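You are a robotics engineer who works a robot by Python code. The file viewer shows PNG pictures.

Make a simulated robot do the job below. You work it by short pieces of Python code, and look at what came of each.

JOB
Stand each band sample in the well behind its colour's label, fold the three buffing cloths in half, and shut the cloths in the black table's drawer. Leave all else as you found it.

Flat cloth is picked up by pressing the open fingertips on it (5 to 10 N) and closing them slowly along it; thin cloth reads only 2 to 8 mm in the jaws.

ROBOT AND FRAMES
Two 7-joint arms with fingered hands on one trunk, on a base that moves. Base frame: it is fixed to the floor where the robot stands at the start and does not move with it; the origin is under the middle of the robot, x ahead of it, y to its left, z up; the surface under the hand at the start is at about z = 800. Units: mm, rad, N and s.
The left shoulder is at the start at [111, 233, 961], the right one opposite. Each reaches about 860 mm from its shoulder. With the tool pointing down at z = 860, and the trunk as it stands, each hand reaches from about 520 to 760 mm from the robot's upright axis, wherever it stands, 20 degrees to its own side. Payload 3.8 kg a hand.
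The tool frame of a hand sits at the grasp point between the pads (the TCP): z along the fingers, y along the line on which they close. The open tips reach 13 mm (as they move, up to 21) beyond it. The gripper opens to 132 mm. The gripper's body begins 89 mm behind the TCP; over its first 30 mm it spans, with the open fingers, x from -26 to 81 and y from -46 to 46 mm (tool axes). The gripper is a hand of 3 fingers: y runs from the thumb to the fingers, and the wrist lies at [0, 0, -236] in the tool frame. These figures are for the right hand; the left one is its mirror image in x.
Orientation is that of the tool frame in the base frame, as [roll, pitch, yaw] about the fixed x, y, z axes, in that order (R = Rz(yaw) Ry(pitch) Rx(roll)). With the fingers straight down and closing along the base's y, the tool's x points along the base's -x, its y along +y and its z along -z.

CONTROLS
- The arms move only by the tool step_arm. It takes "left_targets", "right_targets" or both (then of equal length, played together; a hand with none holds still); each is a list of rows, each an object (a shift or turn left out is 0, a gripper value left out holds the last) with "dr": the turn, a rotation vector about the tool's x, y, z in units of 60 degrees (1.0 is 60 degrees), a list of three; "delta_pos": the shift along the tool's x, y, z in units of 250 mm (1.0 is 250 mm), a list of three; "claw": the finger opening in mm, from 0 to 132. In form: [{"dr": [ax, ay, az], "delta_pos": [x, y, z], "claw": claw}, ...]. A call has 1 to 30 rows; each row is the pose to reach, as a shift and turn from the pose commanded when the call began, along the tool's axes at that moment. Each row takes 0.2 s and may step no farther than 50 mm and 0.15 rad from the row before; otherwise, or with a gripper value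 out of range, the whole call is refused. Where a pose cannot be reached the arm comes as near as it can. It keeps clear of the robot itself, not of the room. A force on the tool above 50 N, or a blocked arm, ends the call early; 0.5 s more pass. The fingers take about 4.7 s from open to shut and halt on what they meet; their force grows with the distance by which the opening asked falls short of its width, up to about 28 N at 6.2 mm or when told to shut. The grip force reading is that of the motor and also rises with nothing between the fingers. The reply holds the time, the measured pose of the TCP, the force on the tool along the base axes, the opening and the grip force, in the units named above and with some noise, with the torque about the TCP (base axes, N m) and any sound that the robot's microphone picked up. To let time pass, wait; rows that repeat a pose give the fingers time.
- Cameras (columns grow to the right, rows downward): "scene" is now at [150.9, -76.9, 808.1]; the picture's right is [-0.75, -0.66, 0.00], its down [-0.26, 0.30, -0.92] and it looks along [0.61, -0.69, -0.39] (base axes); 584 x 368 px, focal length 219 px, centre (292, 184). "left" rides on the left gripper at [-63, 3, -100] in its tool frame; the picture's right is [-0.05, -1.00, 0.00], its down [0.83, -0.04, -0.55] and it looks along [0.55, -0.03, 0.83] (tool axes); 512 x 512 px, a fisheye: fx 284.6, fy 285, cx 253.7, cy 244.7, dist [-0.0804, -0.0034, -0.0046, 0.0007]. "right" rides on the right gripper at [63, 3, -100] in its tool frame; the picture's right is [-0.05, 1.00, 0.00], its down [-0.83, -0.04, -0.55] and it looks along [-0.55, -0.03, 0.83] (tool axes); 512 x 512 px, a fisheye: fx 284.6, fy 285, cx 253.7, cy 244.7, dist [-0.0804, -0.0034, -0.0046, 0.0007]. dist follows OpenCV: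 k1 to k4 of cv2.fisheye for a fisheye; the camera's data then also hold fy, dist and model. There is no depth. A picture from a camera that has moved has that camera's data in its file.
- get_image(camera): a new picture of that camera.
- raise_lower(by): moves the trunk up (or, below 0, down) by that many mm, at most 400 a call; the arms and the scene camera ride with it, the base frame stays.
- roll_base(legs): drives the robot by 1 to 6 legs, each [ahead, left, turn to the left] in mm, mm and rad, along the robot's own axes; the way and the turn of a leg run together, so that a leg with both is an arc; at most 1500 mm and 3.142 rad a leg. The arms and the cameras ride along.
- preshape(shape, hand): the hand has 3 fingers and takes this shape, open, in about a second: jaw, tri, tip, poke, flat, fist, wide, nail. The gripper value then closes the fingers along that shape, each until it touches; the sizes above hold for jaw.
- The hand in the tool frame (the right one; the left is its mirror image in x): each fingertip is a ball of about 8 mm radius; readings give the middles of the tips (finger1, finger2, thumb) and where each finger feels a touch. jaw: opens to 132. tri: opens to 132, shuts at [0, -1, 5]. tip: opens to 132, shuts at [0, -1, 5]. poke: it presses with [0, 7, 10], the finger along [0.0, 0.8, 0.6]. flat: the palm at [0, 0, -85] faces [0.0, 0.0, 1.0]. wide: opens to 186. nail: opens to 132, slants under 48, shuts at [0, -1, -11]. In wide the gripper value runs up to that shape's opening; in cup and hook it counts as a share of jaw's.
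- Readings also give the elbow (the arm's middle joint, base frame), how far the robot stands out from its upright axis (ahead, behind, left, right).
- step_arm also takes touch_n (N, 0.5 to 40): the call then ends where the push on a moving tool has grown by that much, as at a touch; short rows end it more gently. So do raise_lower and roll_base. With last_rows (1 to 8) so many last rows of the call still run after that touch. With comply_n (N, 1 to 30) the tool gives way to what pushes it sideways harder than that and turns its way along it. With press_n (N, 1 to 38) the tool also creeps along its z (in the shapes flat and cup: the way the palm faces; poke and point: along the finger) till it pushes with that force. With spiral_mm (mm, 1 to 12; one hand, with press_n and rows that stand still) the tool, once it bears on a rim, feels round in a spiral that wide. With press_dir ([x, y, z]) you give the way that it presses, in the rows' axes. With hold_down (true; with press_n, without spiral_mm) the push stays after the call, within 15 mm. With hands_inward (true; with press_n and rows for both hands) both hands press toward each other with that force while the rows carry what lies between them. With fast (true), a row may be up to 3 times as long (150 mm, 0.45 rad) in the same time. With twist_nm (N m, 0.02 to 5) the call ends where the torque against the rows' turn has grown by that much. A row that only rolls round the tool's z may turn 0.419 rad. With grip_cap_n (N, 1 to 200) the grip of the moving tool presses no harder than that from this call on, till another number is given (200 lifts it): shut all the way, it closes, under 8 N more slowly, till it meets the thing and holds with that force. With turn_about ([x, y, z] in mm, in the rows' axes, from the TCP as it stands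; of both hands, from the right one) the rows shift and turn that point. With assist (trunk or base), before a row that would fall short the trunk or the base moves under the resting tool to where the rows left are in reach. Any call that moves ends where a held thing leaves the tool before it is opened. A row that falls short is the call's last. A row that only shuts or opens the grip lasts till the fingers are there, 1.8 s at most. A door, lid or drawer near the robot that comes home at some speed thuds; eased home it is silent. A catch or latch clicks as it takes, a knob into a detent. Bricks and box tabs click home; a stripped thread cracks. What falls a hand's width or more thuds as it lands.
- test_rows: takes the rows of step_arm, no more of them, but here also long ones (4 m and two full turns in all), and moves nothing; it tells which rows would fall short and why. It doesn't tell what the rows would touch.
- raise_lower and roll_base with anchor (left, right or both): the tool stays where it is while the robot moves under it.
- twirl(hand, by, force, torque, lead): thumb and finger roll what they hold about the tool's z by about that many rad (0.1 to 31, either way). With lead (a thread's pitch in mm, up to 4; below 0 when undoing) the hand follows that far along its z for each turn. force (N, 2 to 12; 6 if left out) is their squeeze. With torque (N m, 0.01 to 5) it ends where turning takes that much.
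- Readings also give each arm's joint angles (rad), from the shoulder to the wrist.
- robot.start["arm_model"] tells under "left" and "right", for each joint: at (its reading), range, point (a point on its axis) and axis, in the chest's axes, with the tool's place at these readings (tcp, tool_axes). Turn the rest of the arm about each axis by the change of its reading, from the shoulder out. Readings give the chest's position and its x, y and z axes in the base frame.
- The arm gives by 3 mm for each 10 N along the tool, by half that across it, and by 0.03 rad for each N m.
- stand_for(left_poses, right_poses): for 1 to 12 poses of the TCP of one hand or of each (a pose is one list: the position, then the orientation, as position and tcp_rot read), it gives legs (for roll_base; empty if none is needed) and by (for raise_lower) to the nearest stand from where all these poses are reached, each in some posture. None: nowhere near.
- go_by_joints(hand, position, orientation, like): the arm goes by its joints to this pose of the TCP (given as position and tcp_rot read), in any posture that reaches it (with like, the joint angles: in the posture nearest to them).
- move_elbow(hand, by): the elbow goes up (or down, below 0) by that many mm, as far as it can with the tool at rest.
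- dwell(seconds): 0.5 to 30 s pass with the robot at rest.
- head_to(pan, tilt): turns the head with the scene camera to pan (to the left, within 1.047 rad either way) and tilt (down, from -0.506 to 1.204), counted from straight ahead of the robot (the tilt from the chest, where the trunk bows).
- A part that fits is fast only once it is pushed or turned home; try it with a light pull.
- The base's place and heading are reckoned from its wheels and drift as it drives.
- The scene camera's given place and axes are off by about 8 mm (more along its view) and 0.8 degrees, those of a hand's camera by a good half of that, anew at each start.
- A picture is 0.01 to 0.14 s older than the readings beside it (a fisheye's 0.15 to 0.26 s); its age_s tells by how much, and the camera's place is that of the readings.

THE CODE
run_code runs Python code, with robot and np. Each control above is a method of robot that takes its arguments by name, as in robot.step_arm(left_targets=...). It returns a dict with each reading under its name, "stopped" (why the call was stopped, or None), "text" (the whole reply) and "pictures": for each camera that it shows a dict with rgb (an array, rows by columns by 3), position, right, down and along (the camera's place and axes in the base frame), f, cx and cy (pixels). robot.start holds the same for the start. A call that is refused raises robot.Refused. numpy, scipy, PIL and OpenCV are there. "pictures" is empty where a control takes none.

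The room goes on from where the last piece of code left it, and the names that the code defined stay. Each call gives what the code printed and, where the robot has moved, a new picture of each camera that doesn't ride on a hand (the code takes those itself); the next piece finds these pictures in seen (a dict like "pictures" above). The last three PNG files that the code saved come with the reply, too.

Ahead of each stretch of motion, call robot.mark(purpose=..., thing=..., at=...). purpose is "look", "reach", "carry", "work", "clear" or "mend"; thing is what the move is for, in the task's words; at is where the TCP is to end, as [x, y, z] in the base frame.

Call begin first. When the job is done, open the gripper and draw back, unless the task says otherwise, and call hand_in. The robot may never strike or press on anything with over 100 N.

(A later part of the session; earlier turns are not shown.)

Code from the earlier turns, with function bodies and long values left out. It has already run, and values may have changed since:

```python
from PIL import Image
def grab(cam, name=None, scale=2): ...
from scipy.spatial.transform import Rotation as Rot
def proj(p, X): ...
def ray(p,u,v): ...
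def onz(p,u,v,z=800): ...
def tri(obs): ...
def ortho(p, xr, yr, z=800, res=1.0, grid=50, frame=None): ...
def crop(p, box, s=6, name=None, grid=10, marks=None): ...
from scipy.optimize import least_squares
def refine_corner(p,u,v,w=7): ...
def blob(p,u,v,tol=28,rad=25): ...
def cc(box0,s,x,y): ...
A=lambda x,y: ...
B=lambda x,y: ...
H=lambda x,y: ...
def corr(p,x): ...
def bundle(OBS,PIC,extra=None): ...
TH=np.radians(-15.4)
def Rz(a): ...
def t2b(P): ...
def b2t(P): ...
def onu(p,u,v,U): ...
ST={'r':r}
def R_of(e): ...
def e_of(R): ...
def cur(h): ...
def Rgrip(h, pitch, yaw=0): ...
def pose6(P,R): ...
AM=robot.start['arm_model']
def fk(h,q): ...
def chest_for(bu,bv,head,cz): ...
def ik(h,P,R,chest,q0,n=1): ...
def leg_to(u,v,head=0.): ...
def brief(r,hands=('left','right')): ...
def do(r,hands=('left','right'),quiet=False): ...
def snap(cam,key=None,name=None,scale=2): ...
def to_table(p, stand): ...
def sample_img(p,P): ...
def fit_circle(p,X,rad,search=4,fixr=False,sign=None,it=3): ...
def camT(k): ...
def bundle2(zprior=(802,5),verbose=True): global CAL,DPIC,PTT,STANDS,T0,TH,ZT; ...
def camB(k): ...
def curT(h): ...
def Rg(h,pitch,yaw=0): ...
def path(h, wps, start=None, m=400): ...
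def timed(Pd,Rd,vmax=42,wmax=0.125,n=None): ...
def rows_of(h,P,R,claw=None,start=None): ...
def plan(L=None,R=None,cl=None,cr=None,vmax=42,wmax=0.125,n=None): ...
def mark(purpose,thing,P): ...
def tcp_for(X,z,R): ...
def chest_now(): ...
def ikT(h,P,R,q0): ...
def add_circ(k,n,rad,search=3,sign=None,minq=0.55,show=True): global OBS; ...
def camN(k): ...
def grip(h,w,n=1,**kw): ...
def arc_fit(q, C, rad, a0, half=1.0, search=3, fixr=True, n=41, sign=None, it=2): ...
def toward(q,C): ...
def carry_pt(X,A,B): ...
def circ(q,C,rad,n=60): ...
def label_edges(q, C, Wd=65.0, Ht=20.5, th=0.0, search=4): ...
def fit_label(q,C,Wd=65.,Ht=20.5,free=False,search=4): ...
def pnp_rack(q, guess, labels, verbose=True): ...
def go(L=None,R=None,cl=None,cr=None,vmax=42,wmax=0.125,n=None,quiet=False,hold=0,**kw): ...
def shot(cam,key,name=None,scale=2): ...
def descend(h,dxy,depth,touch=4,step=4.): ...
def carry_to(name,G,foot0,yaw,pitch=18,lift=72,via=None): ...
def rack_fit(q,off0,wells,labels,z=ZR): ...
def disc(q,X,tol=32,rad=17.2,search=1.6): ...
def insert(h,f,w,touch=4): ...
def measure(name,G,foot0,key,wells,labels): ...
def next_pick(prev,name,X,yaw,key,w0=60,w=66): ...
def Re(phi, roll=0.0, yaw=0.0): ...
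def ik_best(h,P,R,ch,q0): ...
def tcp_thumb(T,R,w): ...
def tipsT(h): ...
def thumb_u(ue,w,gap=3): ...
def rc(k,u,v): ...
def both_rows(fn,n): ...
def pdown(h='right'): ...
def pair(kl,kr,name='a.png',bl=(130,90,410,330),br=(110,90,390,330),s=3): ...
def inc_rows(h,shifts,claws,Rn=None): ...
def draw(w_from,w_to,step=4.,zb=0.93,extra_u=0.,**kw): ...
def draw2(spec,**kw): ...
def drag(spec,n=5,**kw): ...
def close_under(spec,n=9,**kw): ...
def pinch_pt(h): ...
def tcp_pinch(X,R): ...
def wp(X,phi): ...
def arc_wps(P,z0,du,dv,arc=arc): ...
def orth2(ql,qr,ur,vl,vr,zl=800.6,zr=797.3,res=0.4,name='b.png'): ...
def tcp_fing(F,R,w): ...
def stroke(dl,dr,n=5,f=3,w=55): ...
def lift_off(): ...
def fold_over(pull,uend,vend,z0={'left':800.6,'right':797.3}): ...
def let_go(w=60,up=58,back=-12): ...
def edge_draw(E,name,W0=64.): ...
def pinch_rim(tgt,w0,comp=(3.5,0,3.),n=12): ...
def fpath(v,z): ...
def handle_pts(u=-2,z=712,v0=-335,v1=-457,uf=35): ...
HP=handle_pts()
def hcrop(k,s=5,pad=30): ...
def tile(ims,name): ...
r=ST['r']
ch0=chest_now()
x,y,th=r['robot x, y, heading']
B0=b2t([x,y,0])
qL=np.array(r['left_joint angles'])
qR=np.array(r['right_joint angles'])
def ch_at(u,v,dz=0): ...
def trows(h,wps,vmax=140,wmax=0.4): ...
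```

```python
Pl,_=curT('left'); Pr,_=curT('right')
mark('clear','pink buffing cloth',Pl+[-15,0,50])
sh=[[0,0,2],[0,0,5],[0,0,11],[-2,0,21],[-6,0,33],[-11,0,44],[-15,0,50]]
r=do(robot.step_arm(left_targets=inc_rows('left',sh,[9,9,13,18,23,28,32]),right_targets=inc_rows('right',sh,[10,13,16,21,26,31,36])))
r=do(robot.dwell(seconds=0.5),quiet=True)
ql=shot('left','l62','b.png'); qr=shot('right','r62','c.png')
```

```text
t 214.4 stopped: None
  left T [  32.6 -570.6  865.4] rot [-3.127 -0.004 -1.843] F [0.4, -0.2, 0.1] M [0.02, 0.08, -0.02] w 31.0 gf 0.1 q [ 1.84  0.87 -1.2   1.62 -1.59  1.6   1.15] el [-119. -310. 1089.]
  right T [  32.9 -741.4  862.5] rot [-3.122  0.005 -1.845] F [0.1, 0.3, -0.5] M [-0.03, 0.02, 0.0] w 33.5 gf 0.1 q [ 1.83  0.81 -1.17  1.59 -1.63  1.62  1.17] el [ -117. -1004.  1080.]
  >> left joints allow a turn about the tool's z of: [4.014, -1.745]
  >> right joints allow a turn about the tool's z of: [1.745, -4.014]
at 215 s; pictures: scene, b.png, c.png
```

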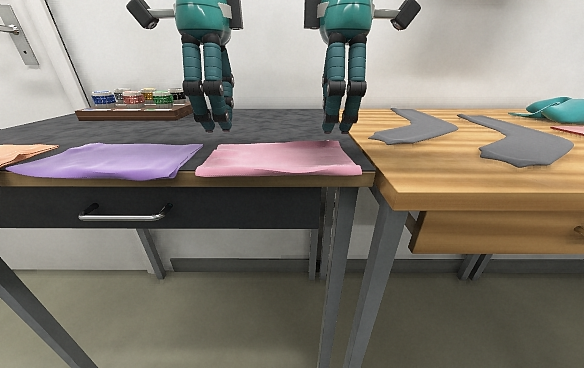

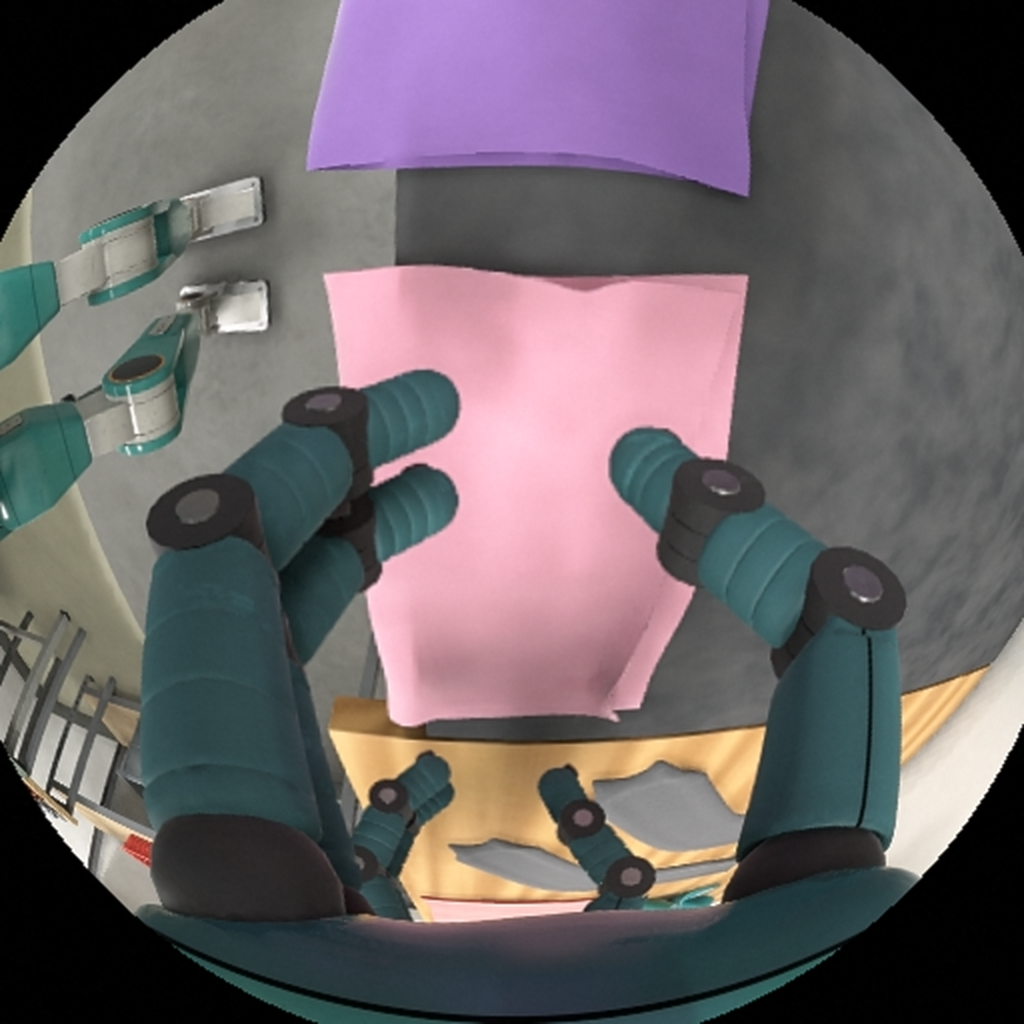

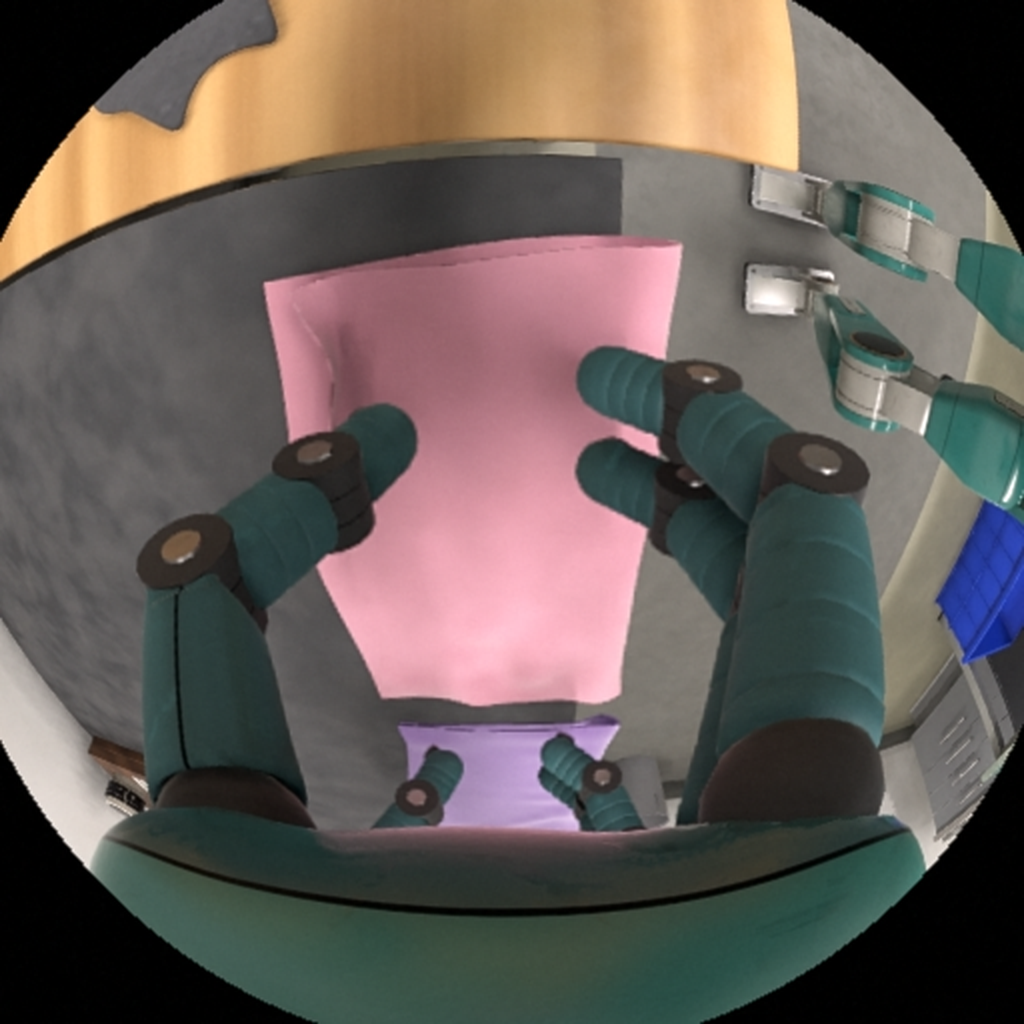

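```python
def fkT(h,q,ch=None):
    cp,cR=ch or chest_now(); p,R,pts=fk(h,q); return b2t(cR@p+cp), Rz(TH).T@cR@R, b2t(pts@cR.T+cp)
r=ST['r']; qL=np.array(r['left_joint angles']); qR=np.array(r['right_joint angles'])
print(fkT('left',qL)[0],curT('left')[0])
du=140; d=np.array([du,0,0])
def ik_near(h,P,R,q0,ch=None,w=6):
    cp,cR=ch or chest_now(); Pc=cR.T@(t2b(P)-cp); Rc=cR.T@Rz(TH)@R; rg=np.array(AM[h]['range']); q0=np.array(q0,float)
    def f(q):
        p,Rr,_=fk(h,q); return np.concatenate([p-Pc,300*Rot.from_matrix(Rr@Rc.T).as_rotvec(),0.1*w*(q-q0)])
    s=least_squares(f,np.clip(q0,rg[:,0]+.03,rg[:,1]-.03),bounds=(rg[:,0]+.02,rg[:,1]-.02)); return s.x,np.linalg.norm(s.fun[:6])
for q0 in [[0.54,-0.04,0.35,1.54,-2.19,0.21,-1.06],[0.6,0.7,-0.6,1.7,-1.2,-0.6,-1.2],[0.9,1.0,-0.9,1.7,-0.8,-0.8,-1.5],[0.6,0.4,-0.6,1.7,0.5,-0.3,-2.8],[0.8,0.5,-0.8,1.7,-2.8,0.5,2.0]]:
    q1,e=ik_near('left',d+[-75,-391,714],Re(85),q0); print(q1.round(2),round(e,1),'el',(fkT('left',q1)[2][3]-d).round(0))
```

```text
[  32.667 -569.832  865.767] [  32.794 -569.892  865.6  ]
[ 0.32 -0.1   0.29  1.78 -2.17  0.24 -1.06] 0.0 el [-603. -451.  754.]
[ 0.43  0.78 -0.58  1.78 -1.1  -0.72 -1.31] 0.0 el [-536. -218.  827.]
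[ 0.61  0.96 -0.89  1.79 -1.03 -0.95 -1.15] 0.0 el [-485. -189.  870.]
[ 0.28  0.11  0.09  1.77 -0.06 -0.12 -2.98] 0.0 el [-609. -388.  755.]
[ 0.28  0.07  0.13  1.77 -2.84  0.12 -0.24] 0.0 el [-609. -402.  754.]
at 215 s; pictures: none, as the robot has not moved
```

```python
q1,e=ik_near('left',d+[-75,-391,714],Re(85),[0.61,0.96,-0.89,1.79,-1.03,-0.95,-1.15])
W=[]
for s in np.linspace(0,1,9):
    P,R,pts=fkT('left',qL+(q1-qL)*s); W.append((P,R)); print((P-d).round(0),R[:,2].round(2),R[:,1].round(2),(qL+(q1-qL)*s).round(2))
wps=W[1:]+[(d+[7,-391,712],Re(85)),(d+[-150,-391,712],Re(85)),(d+[-313,-391,712],Re(85))]
rows=trows('left',wps,70,0.25); print(len(rows))
print(robot.test_rows(left_targets=rows)['text'])
```

```text
[-107. -570.  866.] [ 0.01 -0.   -1.  ] [-1.    0.   -0.01] [ 1.84  0.87 -1.2   1.62 -1.59  1.61  1.15]
[-119. -625.  821.] [-0.03 -0.33 -0.94] [-0.97  0.22 -0.05] [ 1.69  0.88 -1.16  1.64 -1.52  1.29  0.86]
[-123. -669.  801.] [-0.01 -0.61 -0.79] [-0.93  0.3  -0.22] [ 1.53  0.89 -1.12  1.66 -1.45  0.97  0.57]
[-114. -693.  796.] [ 0.1  -0.8  -0.59] [-0.86  0.23 -0.45] [ 1.38  0.9  -1.08  1.68 -1.38  0.65  0.29]
[ -93. -688.  796.] [ 0.29 -0.88 -0.38] [-0.75  0.04 -0.66] [ 1.23  0.91 -1.04  1.7  -1.31  0.33  0.  ]
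[ -66. -652.  791.] [ 0.53 -0.82 -0.21] [-0.57 -0.16 -0.81] [ 1.07  0.93 -1.01  1.73 -1.24  0.01 -0.29]
[ -46. -586.  775.] [ 0.76 -0.64 -0.1 ] [-0.34 -0.26 -0.9 ] [ 0.92  0.94 -0.97  1.75 -1.17 -0.31 -0.57]
[ -45. -495.  747.] [ 0.93 -0.35 -0.07] [-0.15 -0.2  -0.97] [ 0.77  0.95 -0.93  1.77 -1.1  -0.63 -0.86]
[ -75. -391.  714.] [ 1.    0.   -0.09] [-0.09  0.   -1.  ] [ 0.61  0.96 -0.89  1.79 -1.03 -0.95 -1.15]
20
every row is in reach
left fingertips at the last pose, as now bent (base frame): [[64.0, -338.0, 688.0], [58.0, -361.0, 688.0], [64.0, -351.0, 737.0]]
at 215 s; pictures: scene
```

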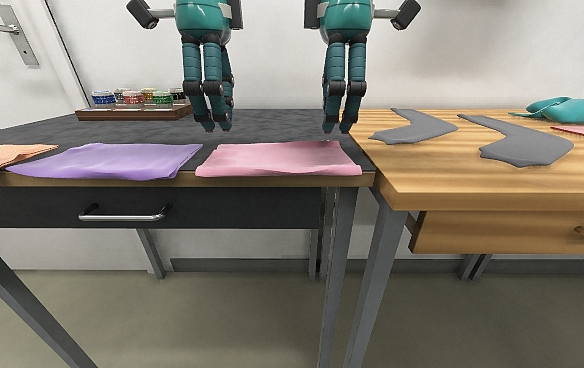

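```python
def Ry_(phi,yaw): return Rz(np.radians(yaw))@Re(phi)
for yaw in [0,-15,-25,-35,-45]:
  for phm in [55,70]:
    wps=[(d+[-100,-490,815],Ry_(phm*0.5,yaw*0.8)),(d+[-92,-430,760],Ry_(phm,yaw)),(d+[-75,-391,714],Re(85)),(d+[7,-391,712],Re(85)),(d+[-150,-391,712],Re(85)),(d+[-313,-391,712],Re(85))]
    rows=trows('left',wps,60,0.15)
    print(yaw,phm,len(rows),robot.test_rows(left_targets=rows)['text'].split('\n')[0][:200])
```

```text
0 55 19 left hand would fall short: row 7, 8, 9, 10, 11, 12, 13, 14, 15, 16, 17, 18, 19 (row 7: joint 5 at its end (1 is at the shoulder); short by 8.0 mm and 0.052 rad; another posture of the arm reaches the
0 70 19 left hand would fall short: row 8, 9, 10, 11, 12, 13, 14, 15, 16, 17, 18, 19 (row 8: joint 5 at its end (1 is at the shoulder); short by 21.0 mm and 0.157 rad; another posture of the arm reaches the l
-15 55 20 every row is in reach
-15 70 20 every row is in reach
-25 55 21 every row is in reach
-25 70 21 every row is in reach
-35 55 22 every row is in reach
-35 70 23 every row is in reach
-45 55 24 every row is in reach
-45 70 25 every row is in reach
at 215 s; pictures: scene
```

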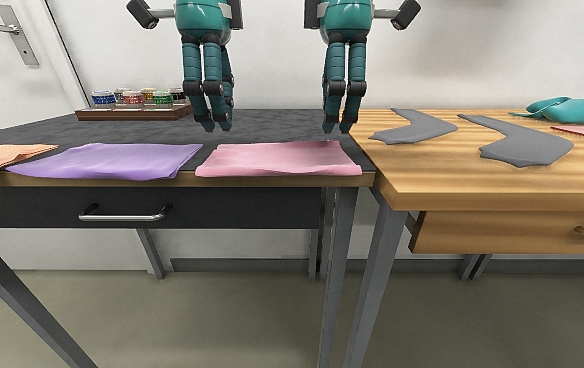

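```python
mark('reach',"black table's drawer",[7,-391,712])
r=do(robot.roll_base(legs=[leg_to(-648,-667)]))
x,y,th=r['robot x, y, heading']; print(b2t([x,y,0]),th-TH)
wps=[([-100,-490,815],Ry_(28,-22)),([-92,-430,760],Ry_(58,-28)),([-72,-393,716],Re(84)),([-45,-391,712],Re(85))]
t=robot.test_rows(left_targets=trows('left',wps+[([7,-391,712],Re(85)),([-150,-391,712],Re(85)),([-313,-391,712],Re(85))],60,0.15))['text']; print(t)
if t.startswith('every'):
    r=go(L=wps,cl=32)
    do(robot.dwell(seconds=0.5),quiet=True)
    ql=shot('left','l63','b.png')
```

```text
t 216.6 stopped: None
  left T [-102.9 -568.8  865.9] rot [-3.127 -0.004 -1.841] F [0.1, -0.3, 0.2] M [0.04, 0.03, -0.03] w 31.3 gf 0.0 q [ 1.84  0.87 -1.2   1.61 -1.59  1.61  1.15] el [-256. -309. 1089.]
  right T [-102.3 -740.2  863.2] rot [-3.122 -0.003 -1.834] F [-0.1, 0.3, -0.3] M [-0.06, -0.02, 0.01] w 33.5 gf 0.1 q [ 1.83  0.81 -1.17  1.58 -1.63  1.63  1.16] el [ -251. -1001.  1081.]
[-642.525 -663.345    0.   ] -0.00401832640118438
every row is in reach
left fingertips at the last pose, as now bent (base frame): [[-71.0, -301.0, 688.0], [-78.0, -324.0, 688.0], [-71.0, -313.0, 737.0]]
t 220.7 stopped: None
  left T [ -44.7 -390.   711.6] rot [-1.663  0.    -1.84 ] F [0.3, 1.3, 0.5] M [0.03, 0.14, -0.27] w 31.3 gf 0.2 q [ 0.36  0.07  0.15  1.7  -2.82  0.13 -0.27] el [-578. -404.  753.]
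  >> left joints allow a turn about the tool's z of: [2.793, -1.745]
at 221 s; pictures: scene, b.png
```

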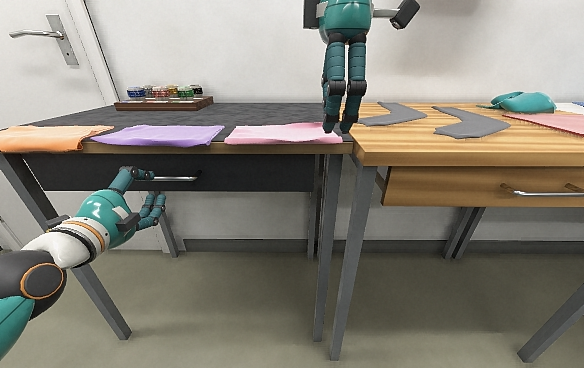

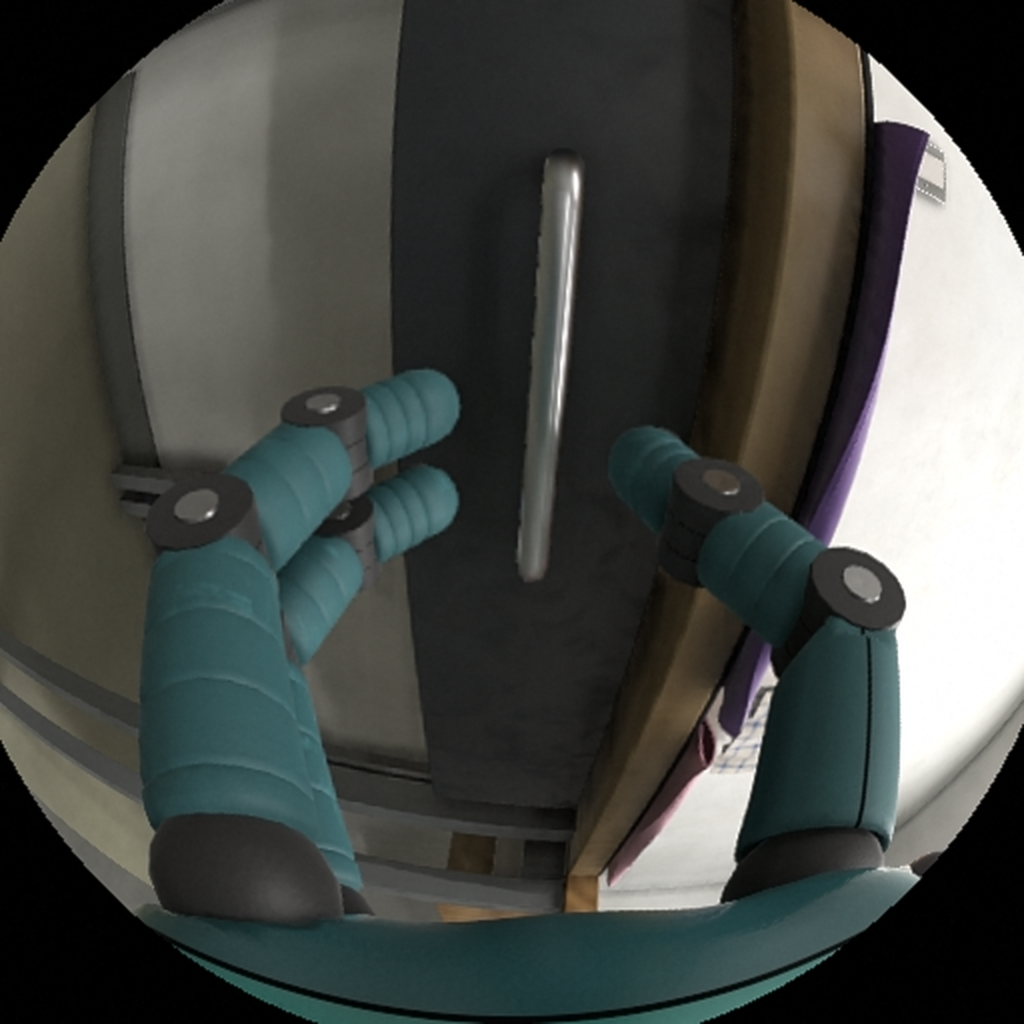

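```python
HP=handle_pts(-2,712,-327,-455)
q=camN('l63'); print(q['position'])
extra=np.array([[-2,v,z] for v in (-250,-330,-400,-500,-600,-700) for z in (768,799)]+[[35,v,658] for v in (-250,-330,-400,-500,-600,-728)])
uv=proj(q,np.vstack([HP,extra]))
crop(q,(180,0,470,460),3,'a.png',20,uv)
for px in [(283,82),(266,284)]:
    dd=ray(q,*px); t=(-2-q['position'][0])/dd[0]; print(q['position']+t*dd)
print(tipsT('left'))
```

```text
[-140.917 -328.139  712.036]
[  -2.    -328.874  712.954]
[  -2.    -453.423  711.923]
[[ -41.814 -378.396  687.956]
 [ -42.135 -403.097  688.09 ]
 [ -38.826 -390.388  736.684]]
at 221 s; pictures: a.png
```

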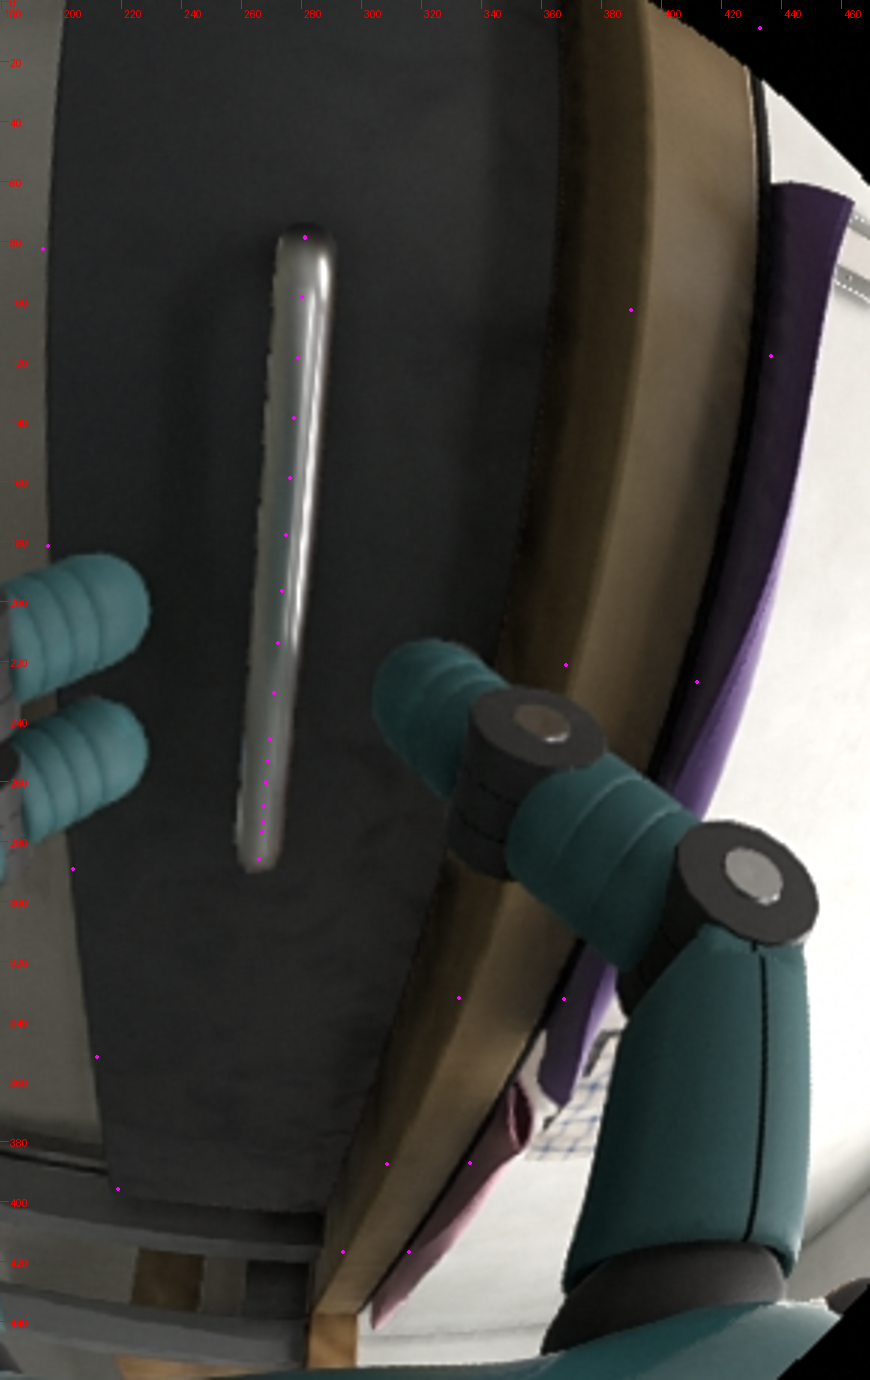

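```python
t=robot.test_rows(left_targets=trows('left',[([7,-391,712],Re(85)),([-150,-391,712],Re(85)),([-313,-391,712],Re(85)),([-350,-391,712],Re(85))],40,0.15))['text']; print(t)
if t.startswith('every'):
    r=go(L=[([7,-390.5,712],Re(85))],cl=32,vmax=16)
    print(r['stopped'])
    r=grip('left',0)
    print(r['left_fingertips'],r.get('left_touch')); print(r['text'])
    ql=shot('left','l64','b.png')
```

```text
every row is in reach
left fingertips at the last pose, as now bent (base frame): [[-107.0, -291.0, 687.0], [-113.0, -314.0, 687.0], [-107.0, -303.0, 736.0]]
t 222.8 stopped: None
  left T [   6.8 -390.7  711. ] rot [-1.656  0.    -1.841] F [0.3, 1.3, 0.3] M [0.03, 0.12, -0.27] w 31.3 gf 0.0 q [ 0.52  0.06  0.22  1.53 -2.52  0.12 -0.6 ] el [-527. -414.  755.]
  >> left joints allow a turn about the tool's z of: [2.793, -1.92]
None
t 224.5 stopped: None
  left T [   7.2 -391.   712.6] rot [-1.655  0.    -1.841] F [2.5, 1.0, 2.8] M [0.04, 0.21, -0.32] w 0.0 gf 28.0 q [ 0.52  0.06  0.22  1.53 -2.53  0.12 -0.6 ] el [-525. -413.  756.]
  >> left joints allow a turn about the tool's z of: [2.793, -1.92]
[[-11.9, 2.3, 4.0], [12.2, 5.0, 4.6], [0.2, -6.2, 4.1]] [None, None, [-1.2, -2.7, -2.8]]
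time: 224.5
left_position: [231.0, -397.8, 712.6]
left_tcp_rot: [-1.655, 0.0, -1.841]
left_contact_force: [2.5, 1.0, 2.8]
left_mean force: [0.44, 1.38, 0.65]
left_moment: [0.04, 0.21, -0.32]
left_grip_width: 0.0
left_grasp_force: 28.0
left_shape: tri
left_fingertips: [[-11.9, 2.3, 4.0], [12.2, 5.0, 4.6], [0.2, -6.2, 4.1]]
left_touch: [-, -, [-1.2, -2.7, -2.8]]
left_joint angles: [0.522, 0.058, 0.222, 1.529, -2.527, 0.124, -0.602]
left_elbow: [-287.7, -275.9, 756.0]
right_position: [31.9, -704.8, 862.6]
right_tcp_rot: [-3.124, -0.003, -1.834]
right_contact_force: [-0.2, 0.2, -0.2]
right_mean force: [-0.24, 0.27, -0.24]
right_moment: [-0.03, -0.03, 0.01]
right_grip_width: 33.5
right_grasp_force: 0.0
right_shape: tri
right_fingertips: [[11.9, 25.6, 6.3], [-11.7, 25.6, 4.7], [0.3, -27.2, 4.7]]
right_joint angles: [1.831, 0.808, -1.171, 1.581, -1.628, 1.634, 1.157]
right_elbow: [-181.1, -915.9, 1080.2]
left joints allow a turn about the tool's z of: [2.793, -1.92]
trunk travel left (down, up): [-387.0, 95.0]
robot x, y, heading: [-468.3, -485.5, -0.276]
stands out: [660.0, 280.0, 360.0, 400.0]
chest position: [-430.3, -496.3, 1086.3]
chest axes: [[0.8688, -0.2444, -0.4307], [0.2708, 0.9626, 0.0], [0.4146, -0.1167, 0.9025]]
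head pan, tilt: [0.0, 0.499]
at 225 s; pictures: scene, b.png
```

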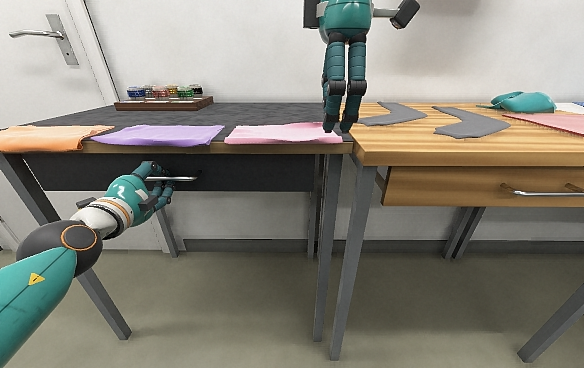

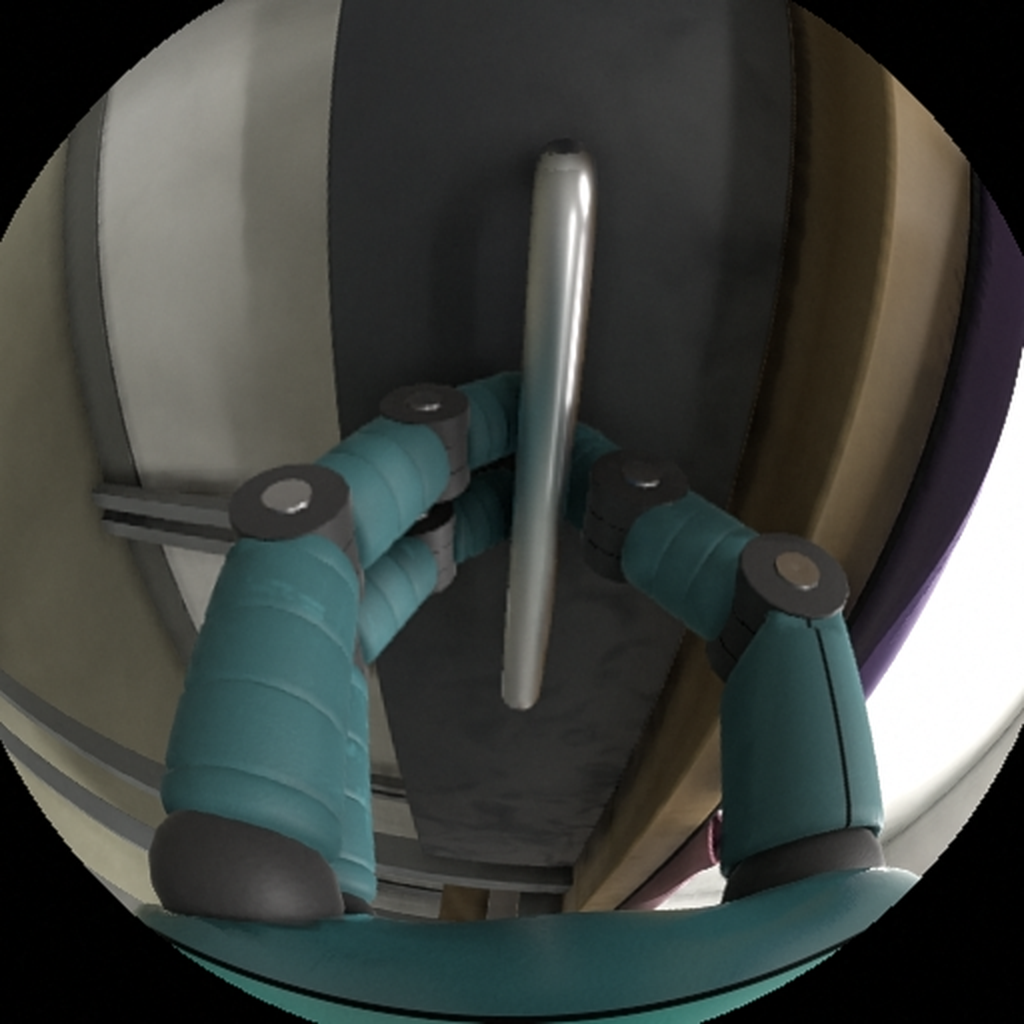

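```python
mark('work',"black table's drawer",[-313,-391,712])
s=np.cumsum([3,5,7,9,12,15,18,20,22,22,22,19,14,8,4]); print(s[-1])
r=do(robot.step_arm(left_targets=inc_rows('left',[[-a,0,0] for a in s],[0]*len(s))))
print(r['left_fingertips'],r.get('left_touch'))
ql=shot('left','l65','b.png'); qr=shot('right','r65','c.png'); qs=shot('scene','s65','a.png')
```

```text
200
t 227.9 stopped: None
  left T [-187.4 -388.7  713.4] rot [-1.653  0.    -1.841] F [14.7, 0.7, 1.5] M [0.02, 0.12, -0.34] w 0.0 gf 28.3 q [-0.07  0.08  0.03  2.01 -2.34  0.01 -0.71] el [-719. -394.  784.]
  right T [-101.5 -740.2  862.2] rot [-3.124 -0.003 -1.834] F [-0.2, 0.2, -0.5] M [-0.03, -0.03, 0.0] w 33.5 gf 0.2 q [ 1.83  0.81 -1.17  1.58 -1.63  1.63  1.16] el [ -251. -1001.  1080.]
  >> left joints allow a turn about the tool's z of: [2.793, -1.92]
[[-11.7, 0.1, 3.4], [12.3, 1.1, 1.9], [0.4, -3.4, 2.3]] [None, None, [0.4, -1.6, -1.5]]
at 228 s; pictures: scene, b.png, c.png, a.png
```

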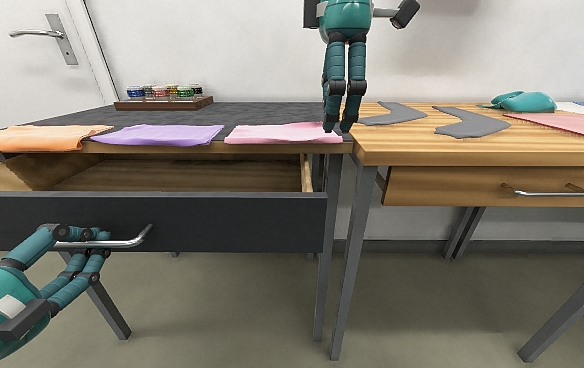

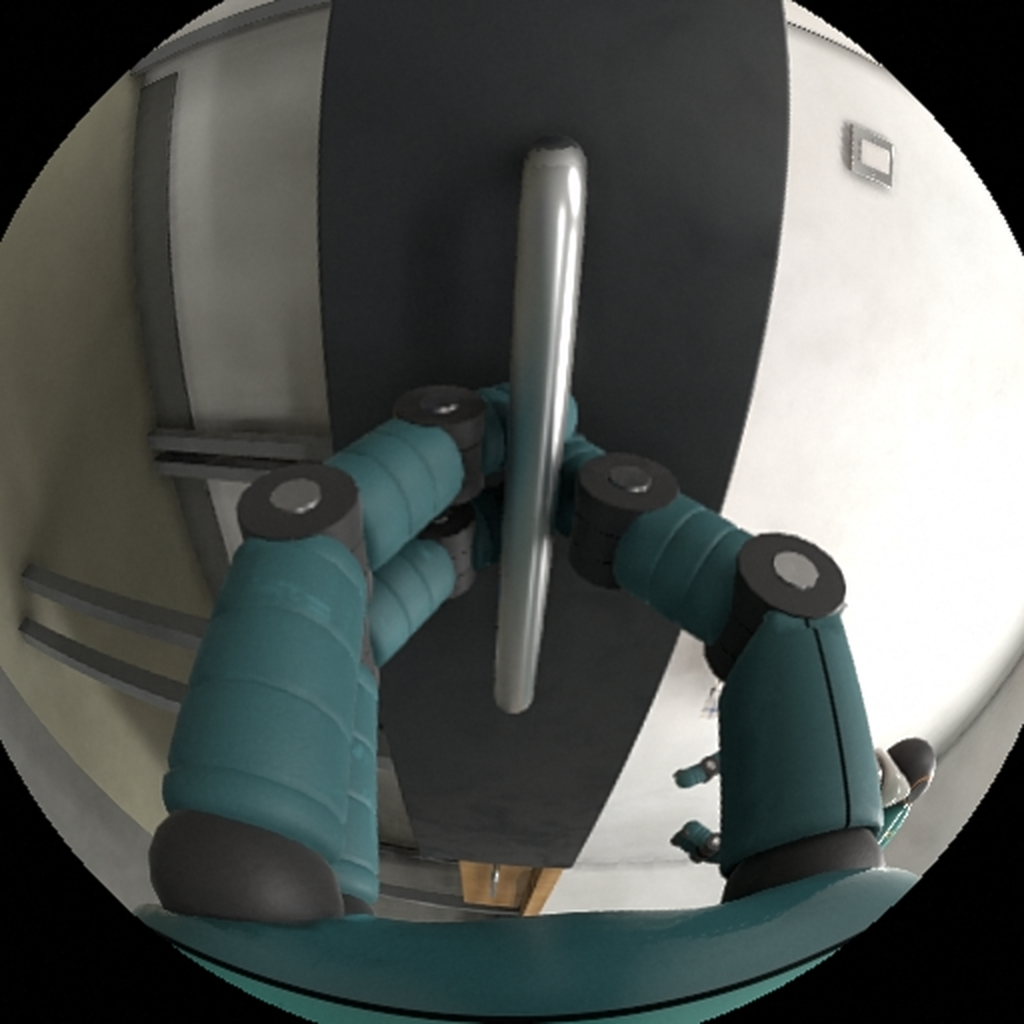

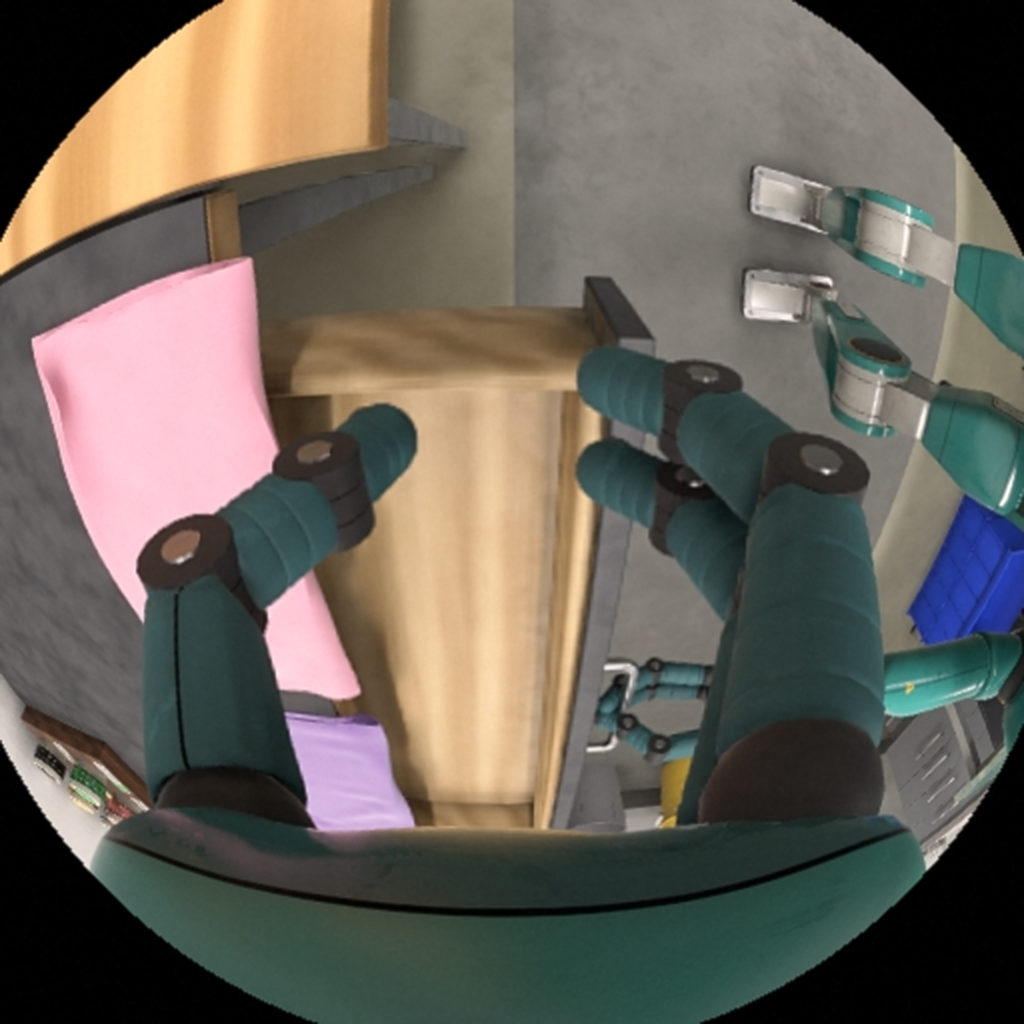

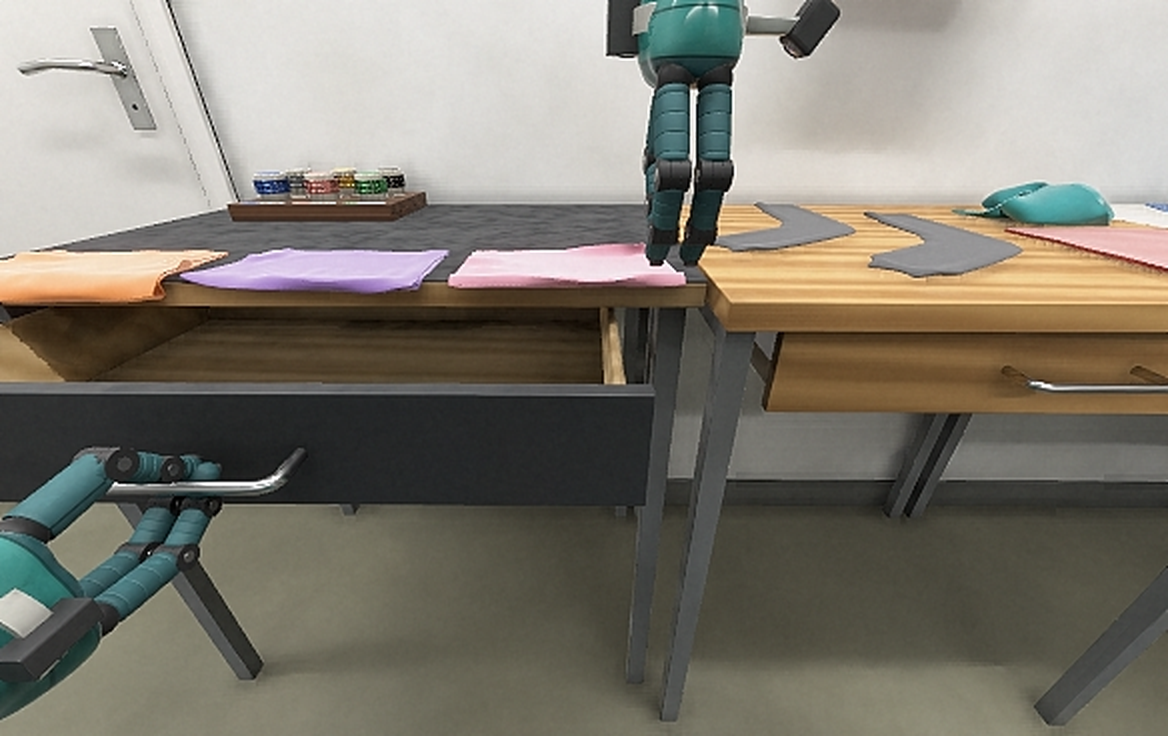

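```python
qs=camN('s65'); qr=camN('r65')
crop(qs,(0,140,150,210),8,'a.png',10)
crop(qs,(270,140,340,210),10,'b.png',10)
tile([crop(qr,(230,125,340,215),7,None,10),crop(qr,(190,340,310,425),7,None,10)],'c.png')
for z in (665,672,680):
    print(z,'back-left floor',onz(qs,*H(208,318),z).round(0),'left floor edge',onz(qs,*H(90,380),z).round(0),'| R cam: floor front-left',onz(qr,*H(533,803),z).round(0),onz(qr,*H(420,802),z).round(0),'front floor edge',onz(qr,*H(560,400),z).round(0),onz(qr,*H(548,650),z).round(0))
for z in (745,755,765):
    print(z,'right wall top',onz(qs,*H(604,380),z).round(0),onz(qs,*H(626,380),z).round(0),onz(qs,*H(602,312),z).round(0),'R',onz(qr,*H(400,392),z).round(0),onz(qr,*H(560,388),z).round(0),'front top',onz(qr,*H(654,340),z).round(0),onz(qs,*H(654,395),z).round(0),onz(qs,*H(654,385),z).round(0))
```

```text
(1610, 630)
665 back-left floor [223. -81. 665.] left floor edge [ 29. -85. 665.] | R cam: floor front-left [-108. -110.  665.] [  40. -109.  665.] front floor edge [-130. -660.  665.] [-123. -438.  665.]
672 back-left floor [205. -97. 672.] left floor edge [  17. -101.  672.] | R cam: floor front-left [-108. -126.  672.] [  36. -125.  672.] front floor edge [-129. -664.  672.] [-123. -446.  672.]
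680 back-left floor [ 186. -115.  680.] left floor edge [   3. -118.  680.] | R cam: floor front-left [-108. -145.  680.] [  33. -143.  680.] front floor edge [-129. -668.  680.] [-122. -456.  680.]
745 right wall top [-113. -687.  745.] [-113. -705.  745.] [  39. -692.  745.] R [ -55. -705.  745.] [-124. -704.  745.] front top [-164. -726.  745.] [-137. -724.  745.] [-121. -727.  745.]
755 right wall top [-130. -686.  755.] [-130. -703.  755.] [  13. -690.  755.] R [ -57. -710.  755.] [-123. -708.  755.] front top [-161. -729.  755.] [-152. -721.  755.] [-138. -723.  755.]
765 right wall top [-147. -685.  765.] [-147. -701.  765.] [ -12. -689.  765.] R [ -60. -714.  765.] [-122. -713.  765.] front top [-159. -733.  765.] [-168. -718.  765.] [-155. -720.  765.]
at 228 s; pictures: a.png, b.png, c.png
```

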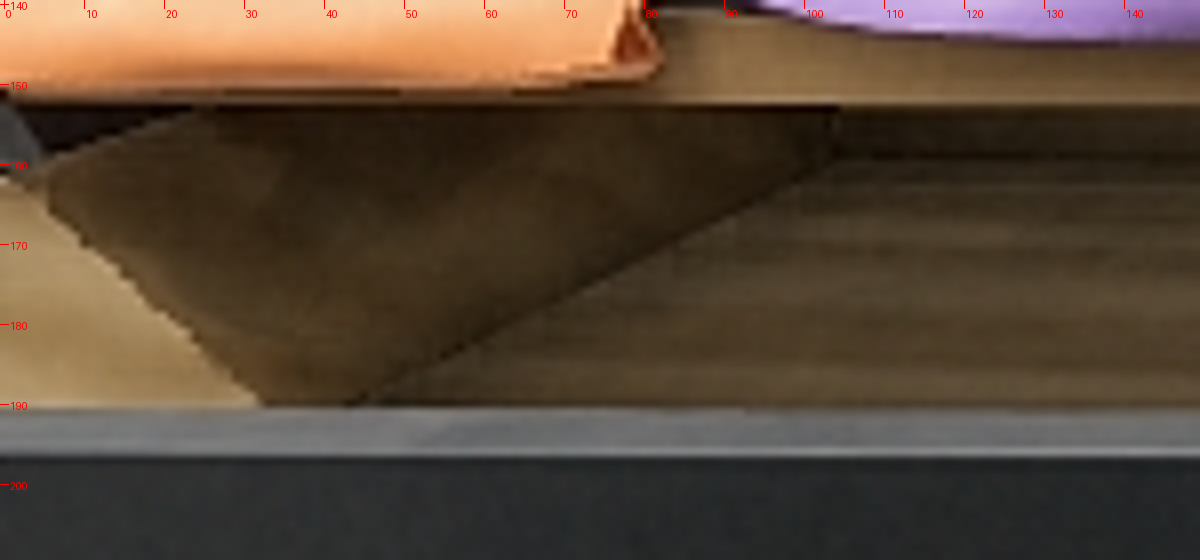

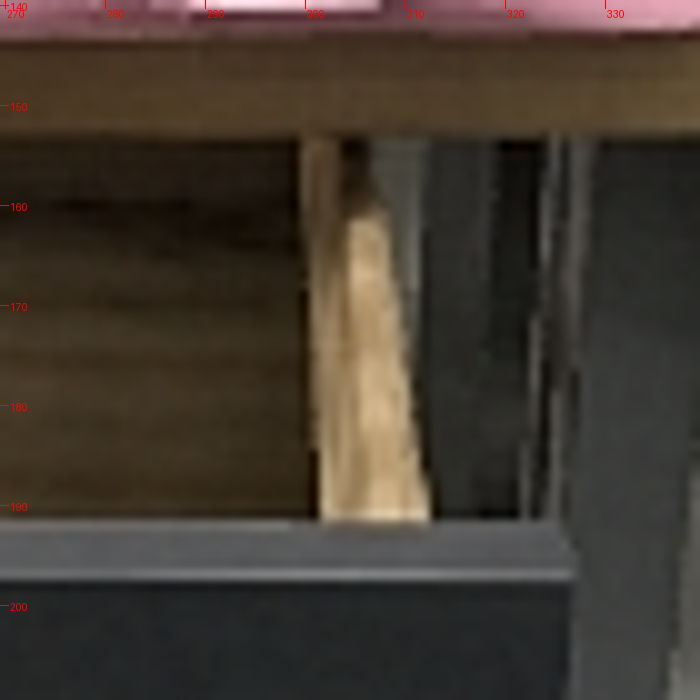

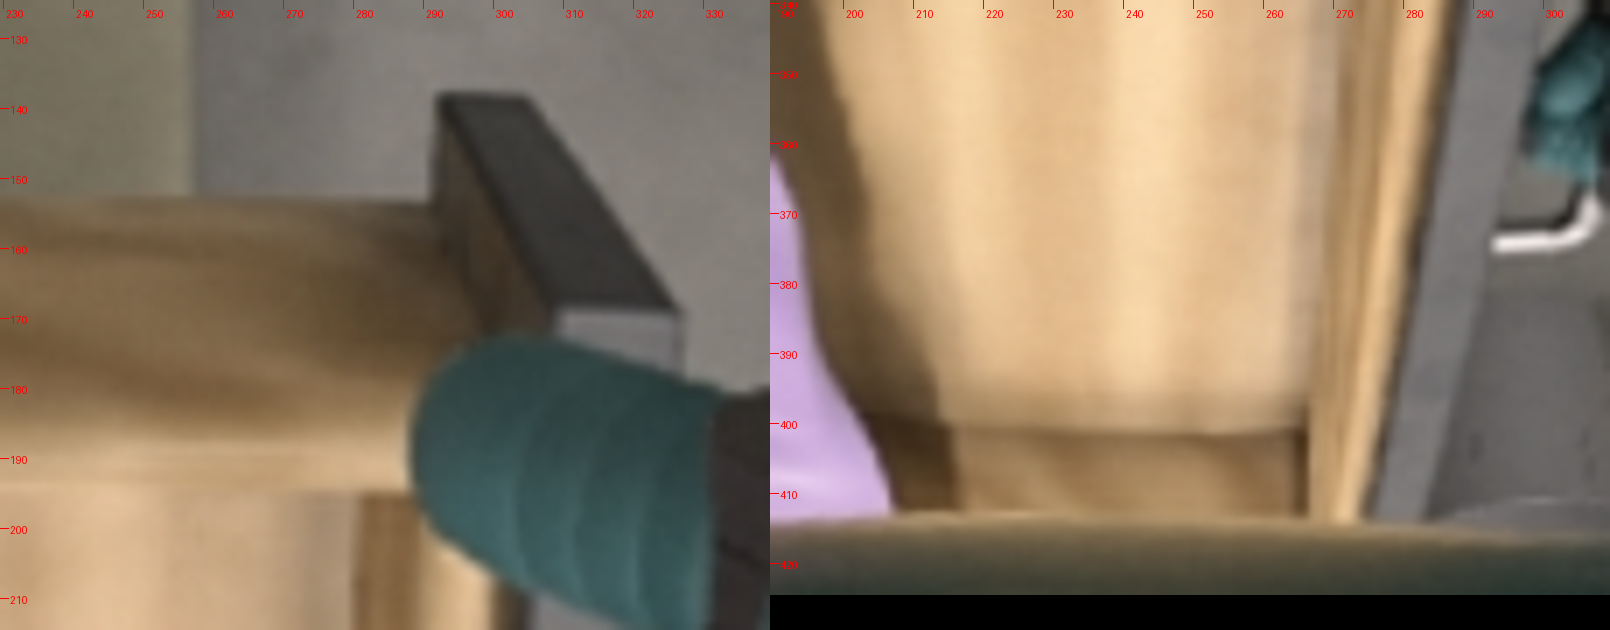

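```python
s=np.arange(1,15)*10.
rows=inc_rows('left',[[-a,0,0] for a in s],[0]*len(s))
print(robot.test_rows(left_targets=rows)['text'])
r=do(robot.step_arm(left_targets=rows,touch_n=9))
print(r['left_fingertips'],r.get('left_touch'))
qr=shot('right','r66','c.png'); qs=shot('scene','s66','a.png')
```

```text
every row is in reach
left fingertips at the last pose, as now bent (base frame): [[-90.0, -294.0, 713.0], [-98.0, -317.0, 712.0], [-94.0, -305.0, 717.0]]
t 234.3 stopped: stopped in row 14 (left hand): the force on the tool changed by as much as was asked; the commanded pose now lies on the row's line, as far along as the tool got
  left T [-320.2 -387.4  714.5] rot [-1.649  0.002 -1.843] F [7.6, 1.6, 0.9] M [0.02, 0.12, -0.35] w 0.0 gf 28.5 q [-0.44  0.3  -0.19  2.12 -2.38 -0.36 -0.59] el [-818. -336.  869.]
  right T [-101.8 -740.1  862.3] rot [-3.124 -0.003 -1.834] F [0.0, 0.2, -0.4] M [-0.04, 0.0, 0.01] w 33.5 gf 0.2 q [ 1.83  0.81 -1.17  1.58 -1.63  1.63  1.16] el [ -250. -1001.  1081.]
  >> left joints allow a turn about the tool's z of: [2.793, -4.014]
  >> stopped in row 14 (left hand): the force on the tool changed by as much as was asked; the commanded pose now lies on the row's line, as far along as the tool got
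[[-11.7, 0.1, 3.4], [12.3, 1.1, 1.9], [0.0, -1.8, 2.5]] None
at 234 s; pictures: scene, c.png, a.png
```

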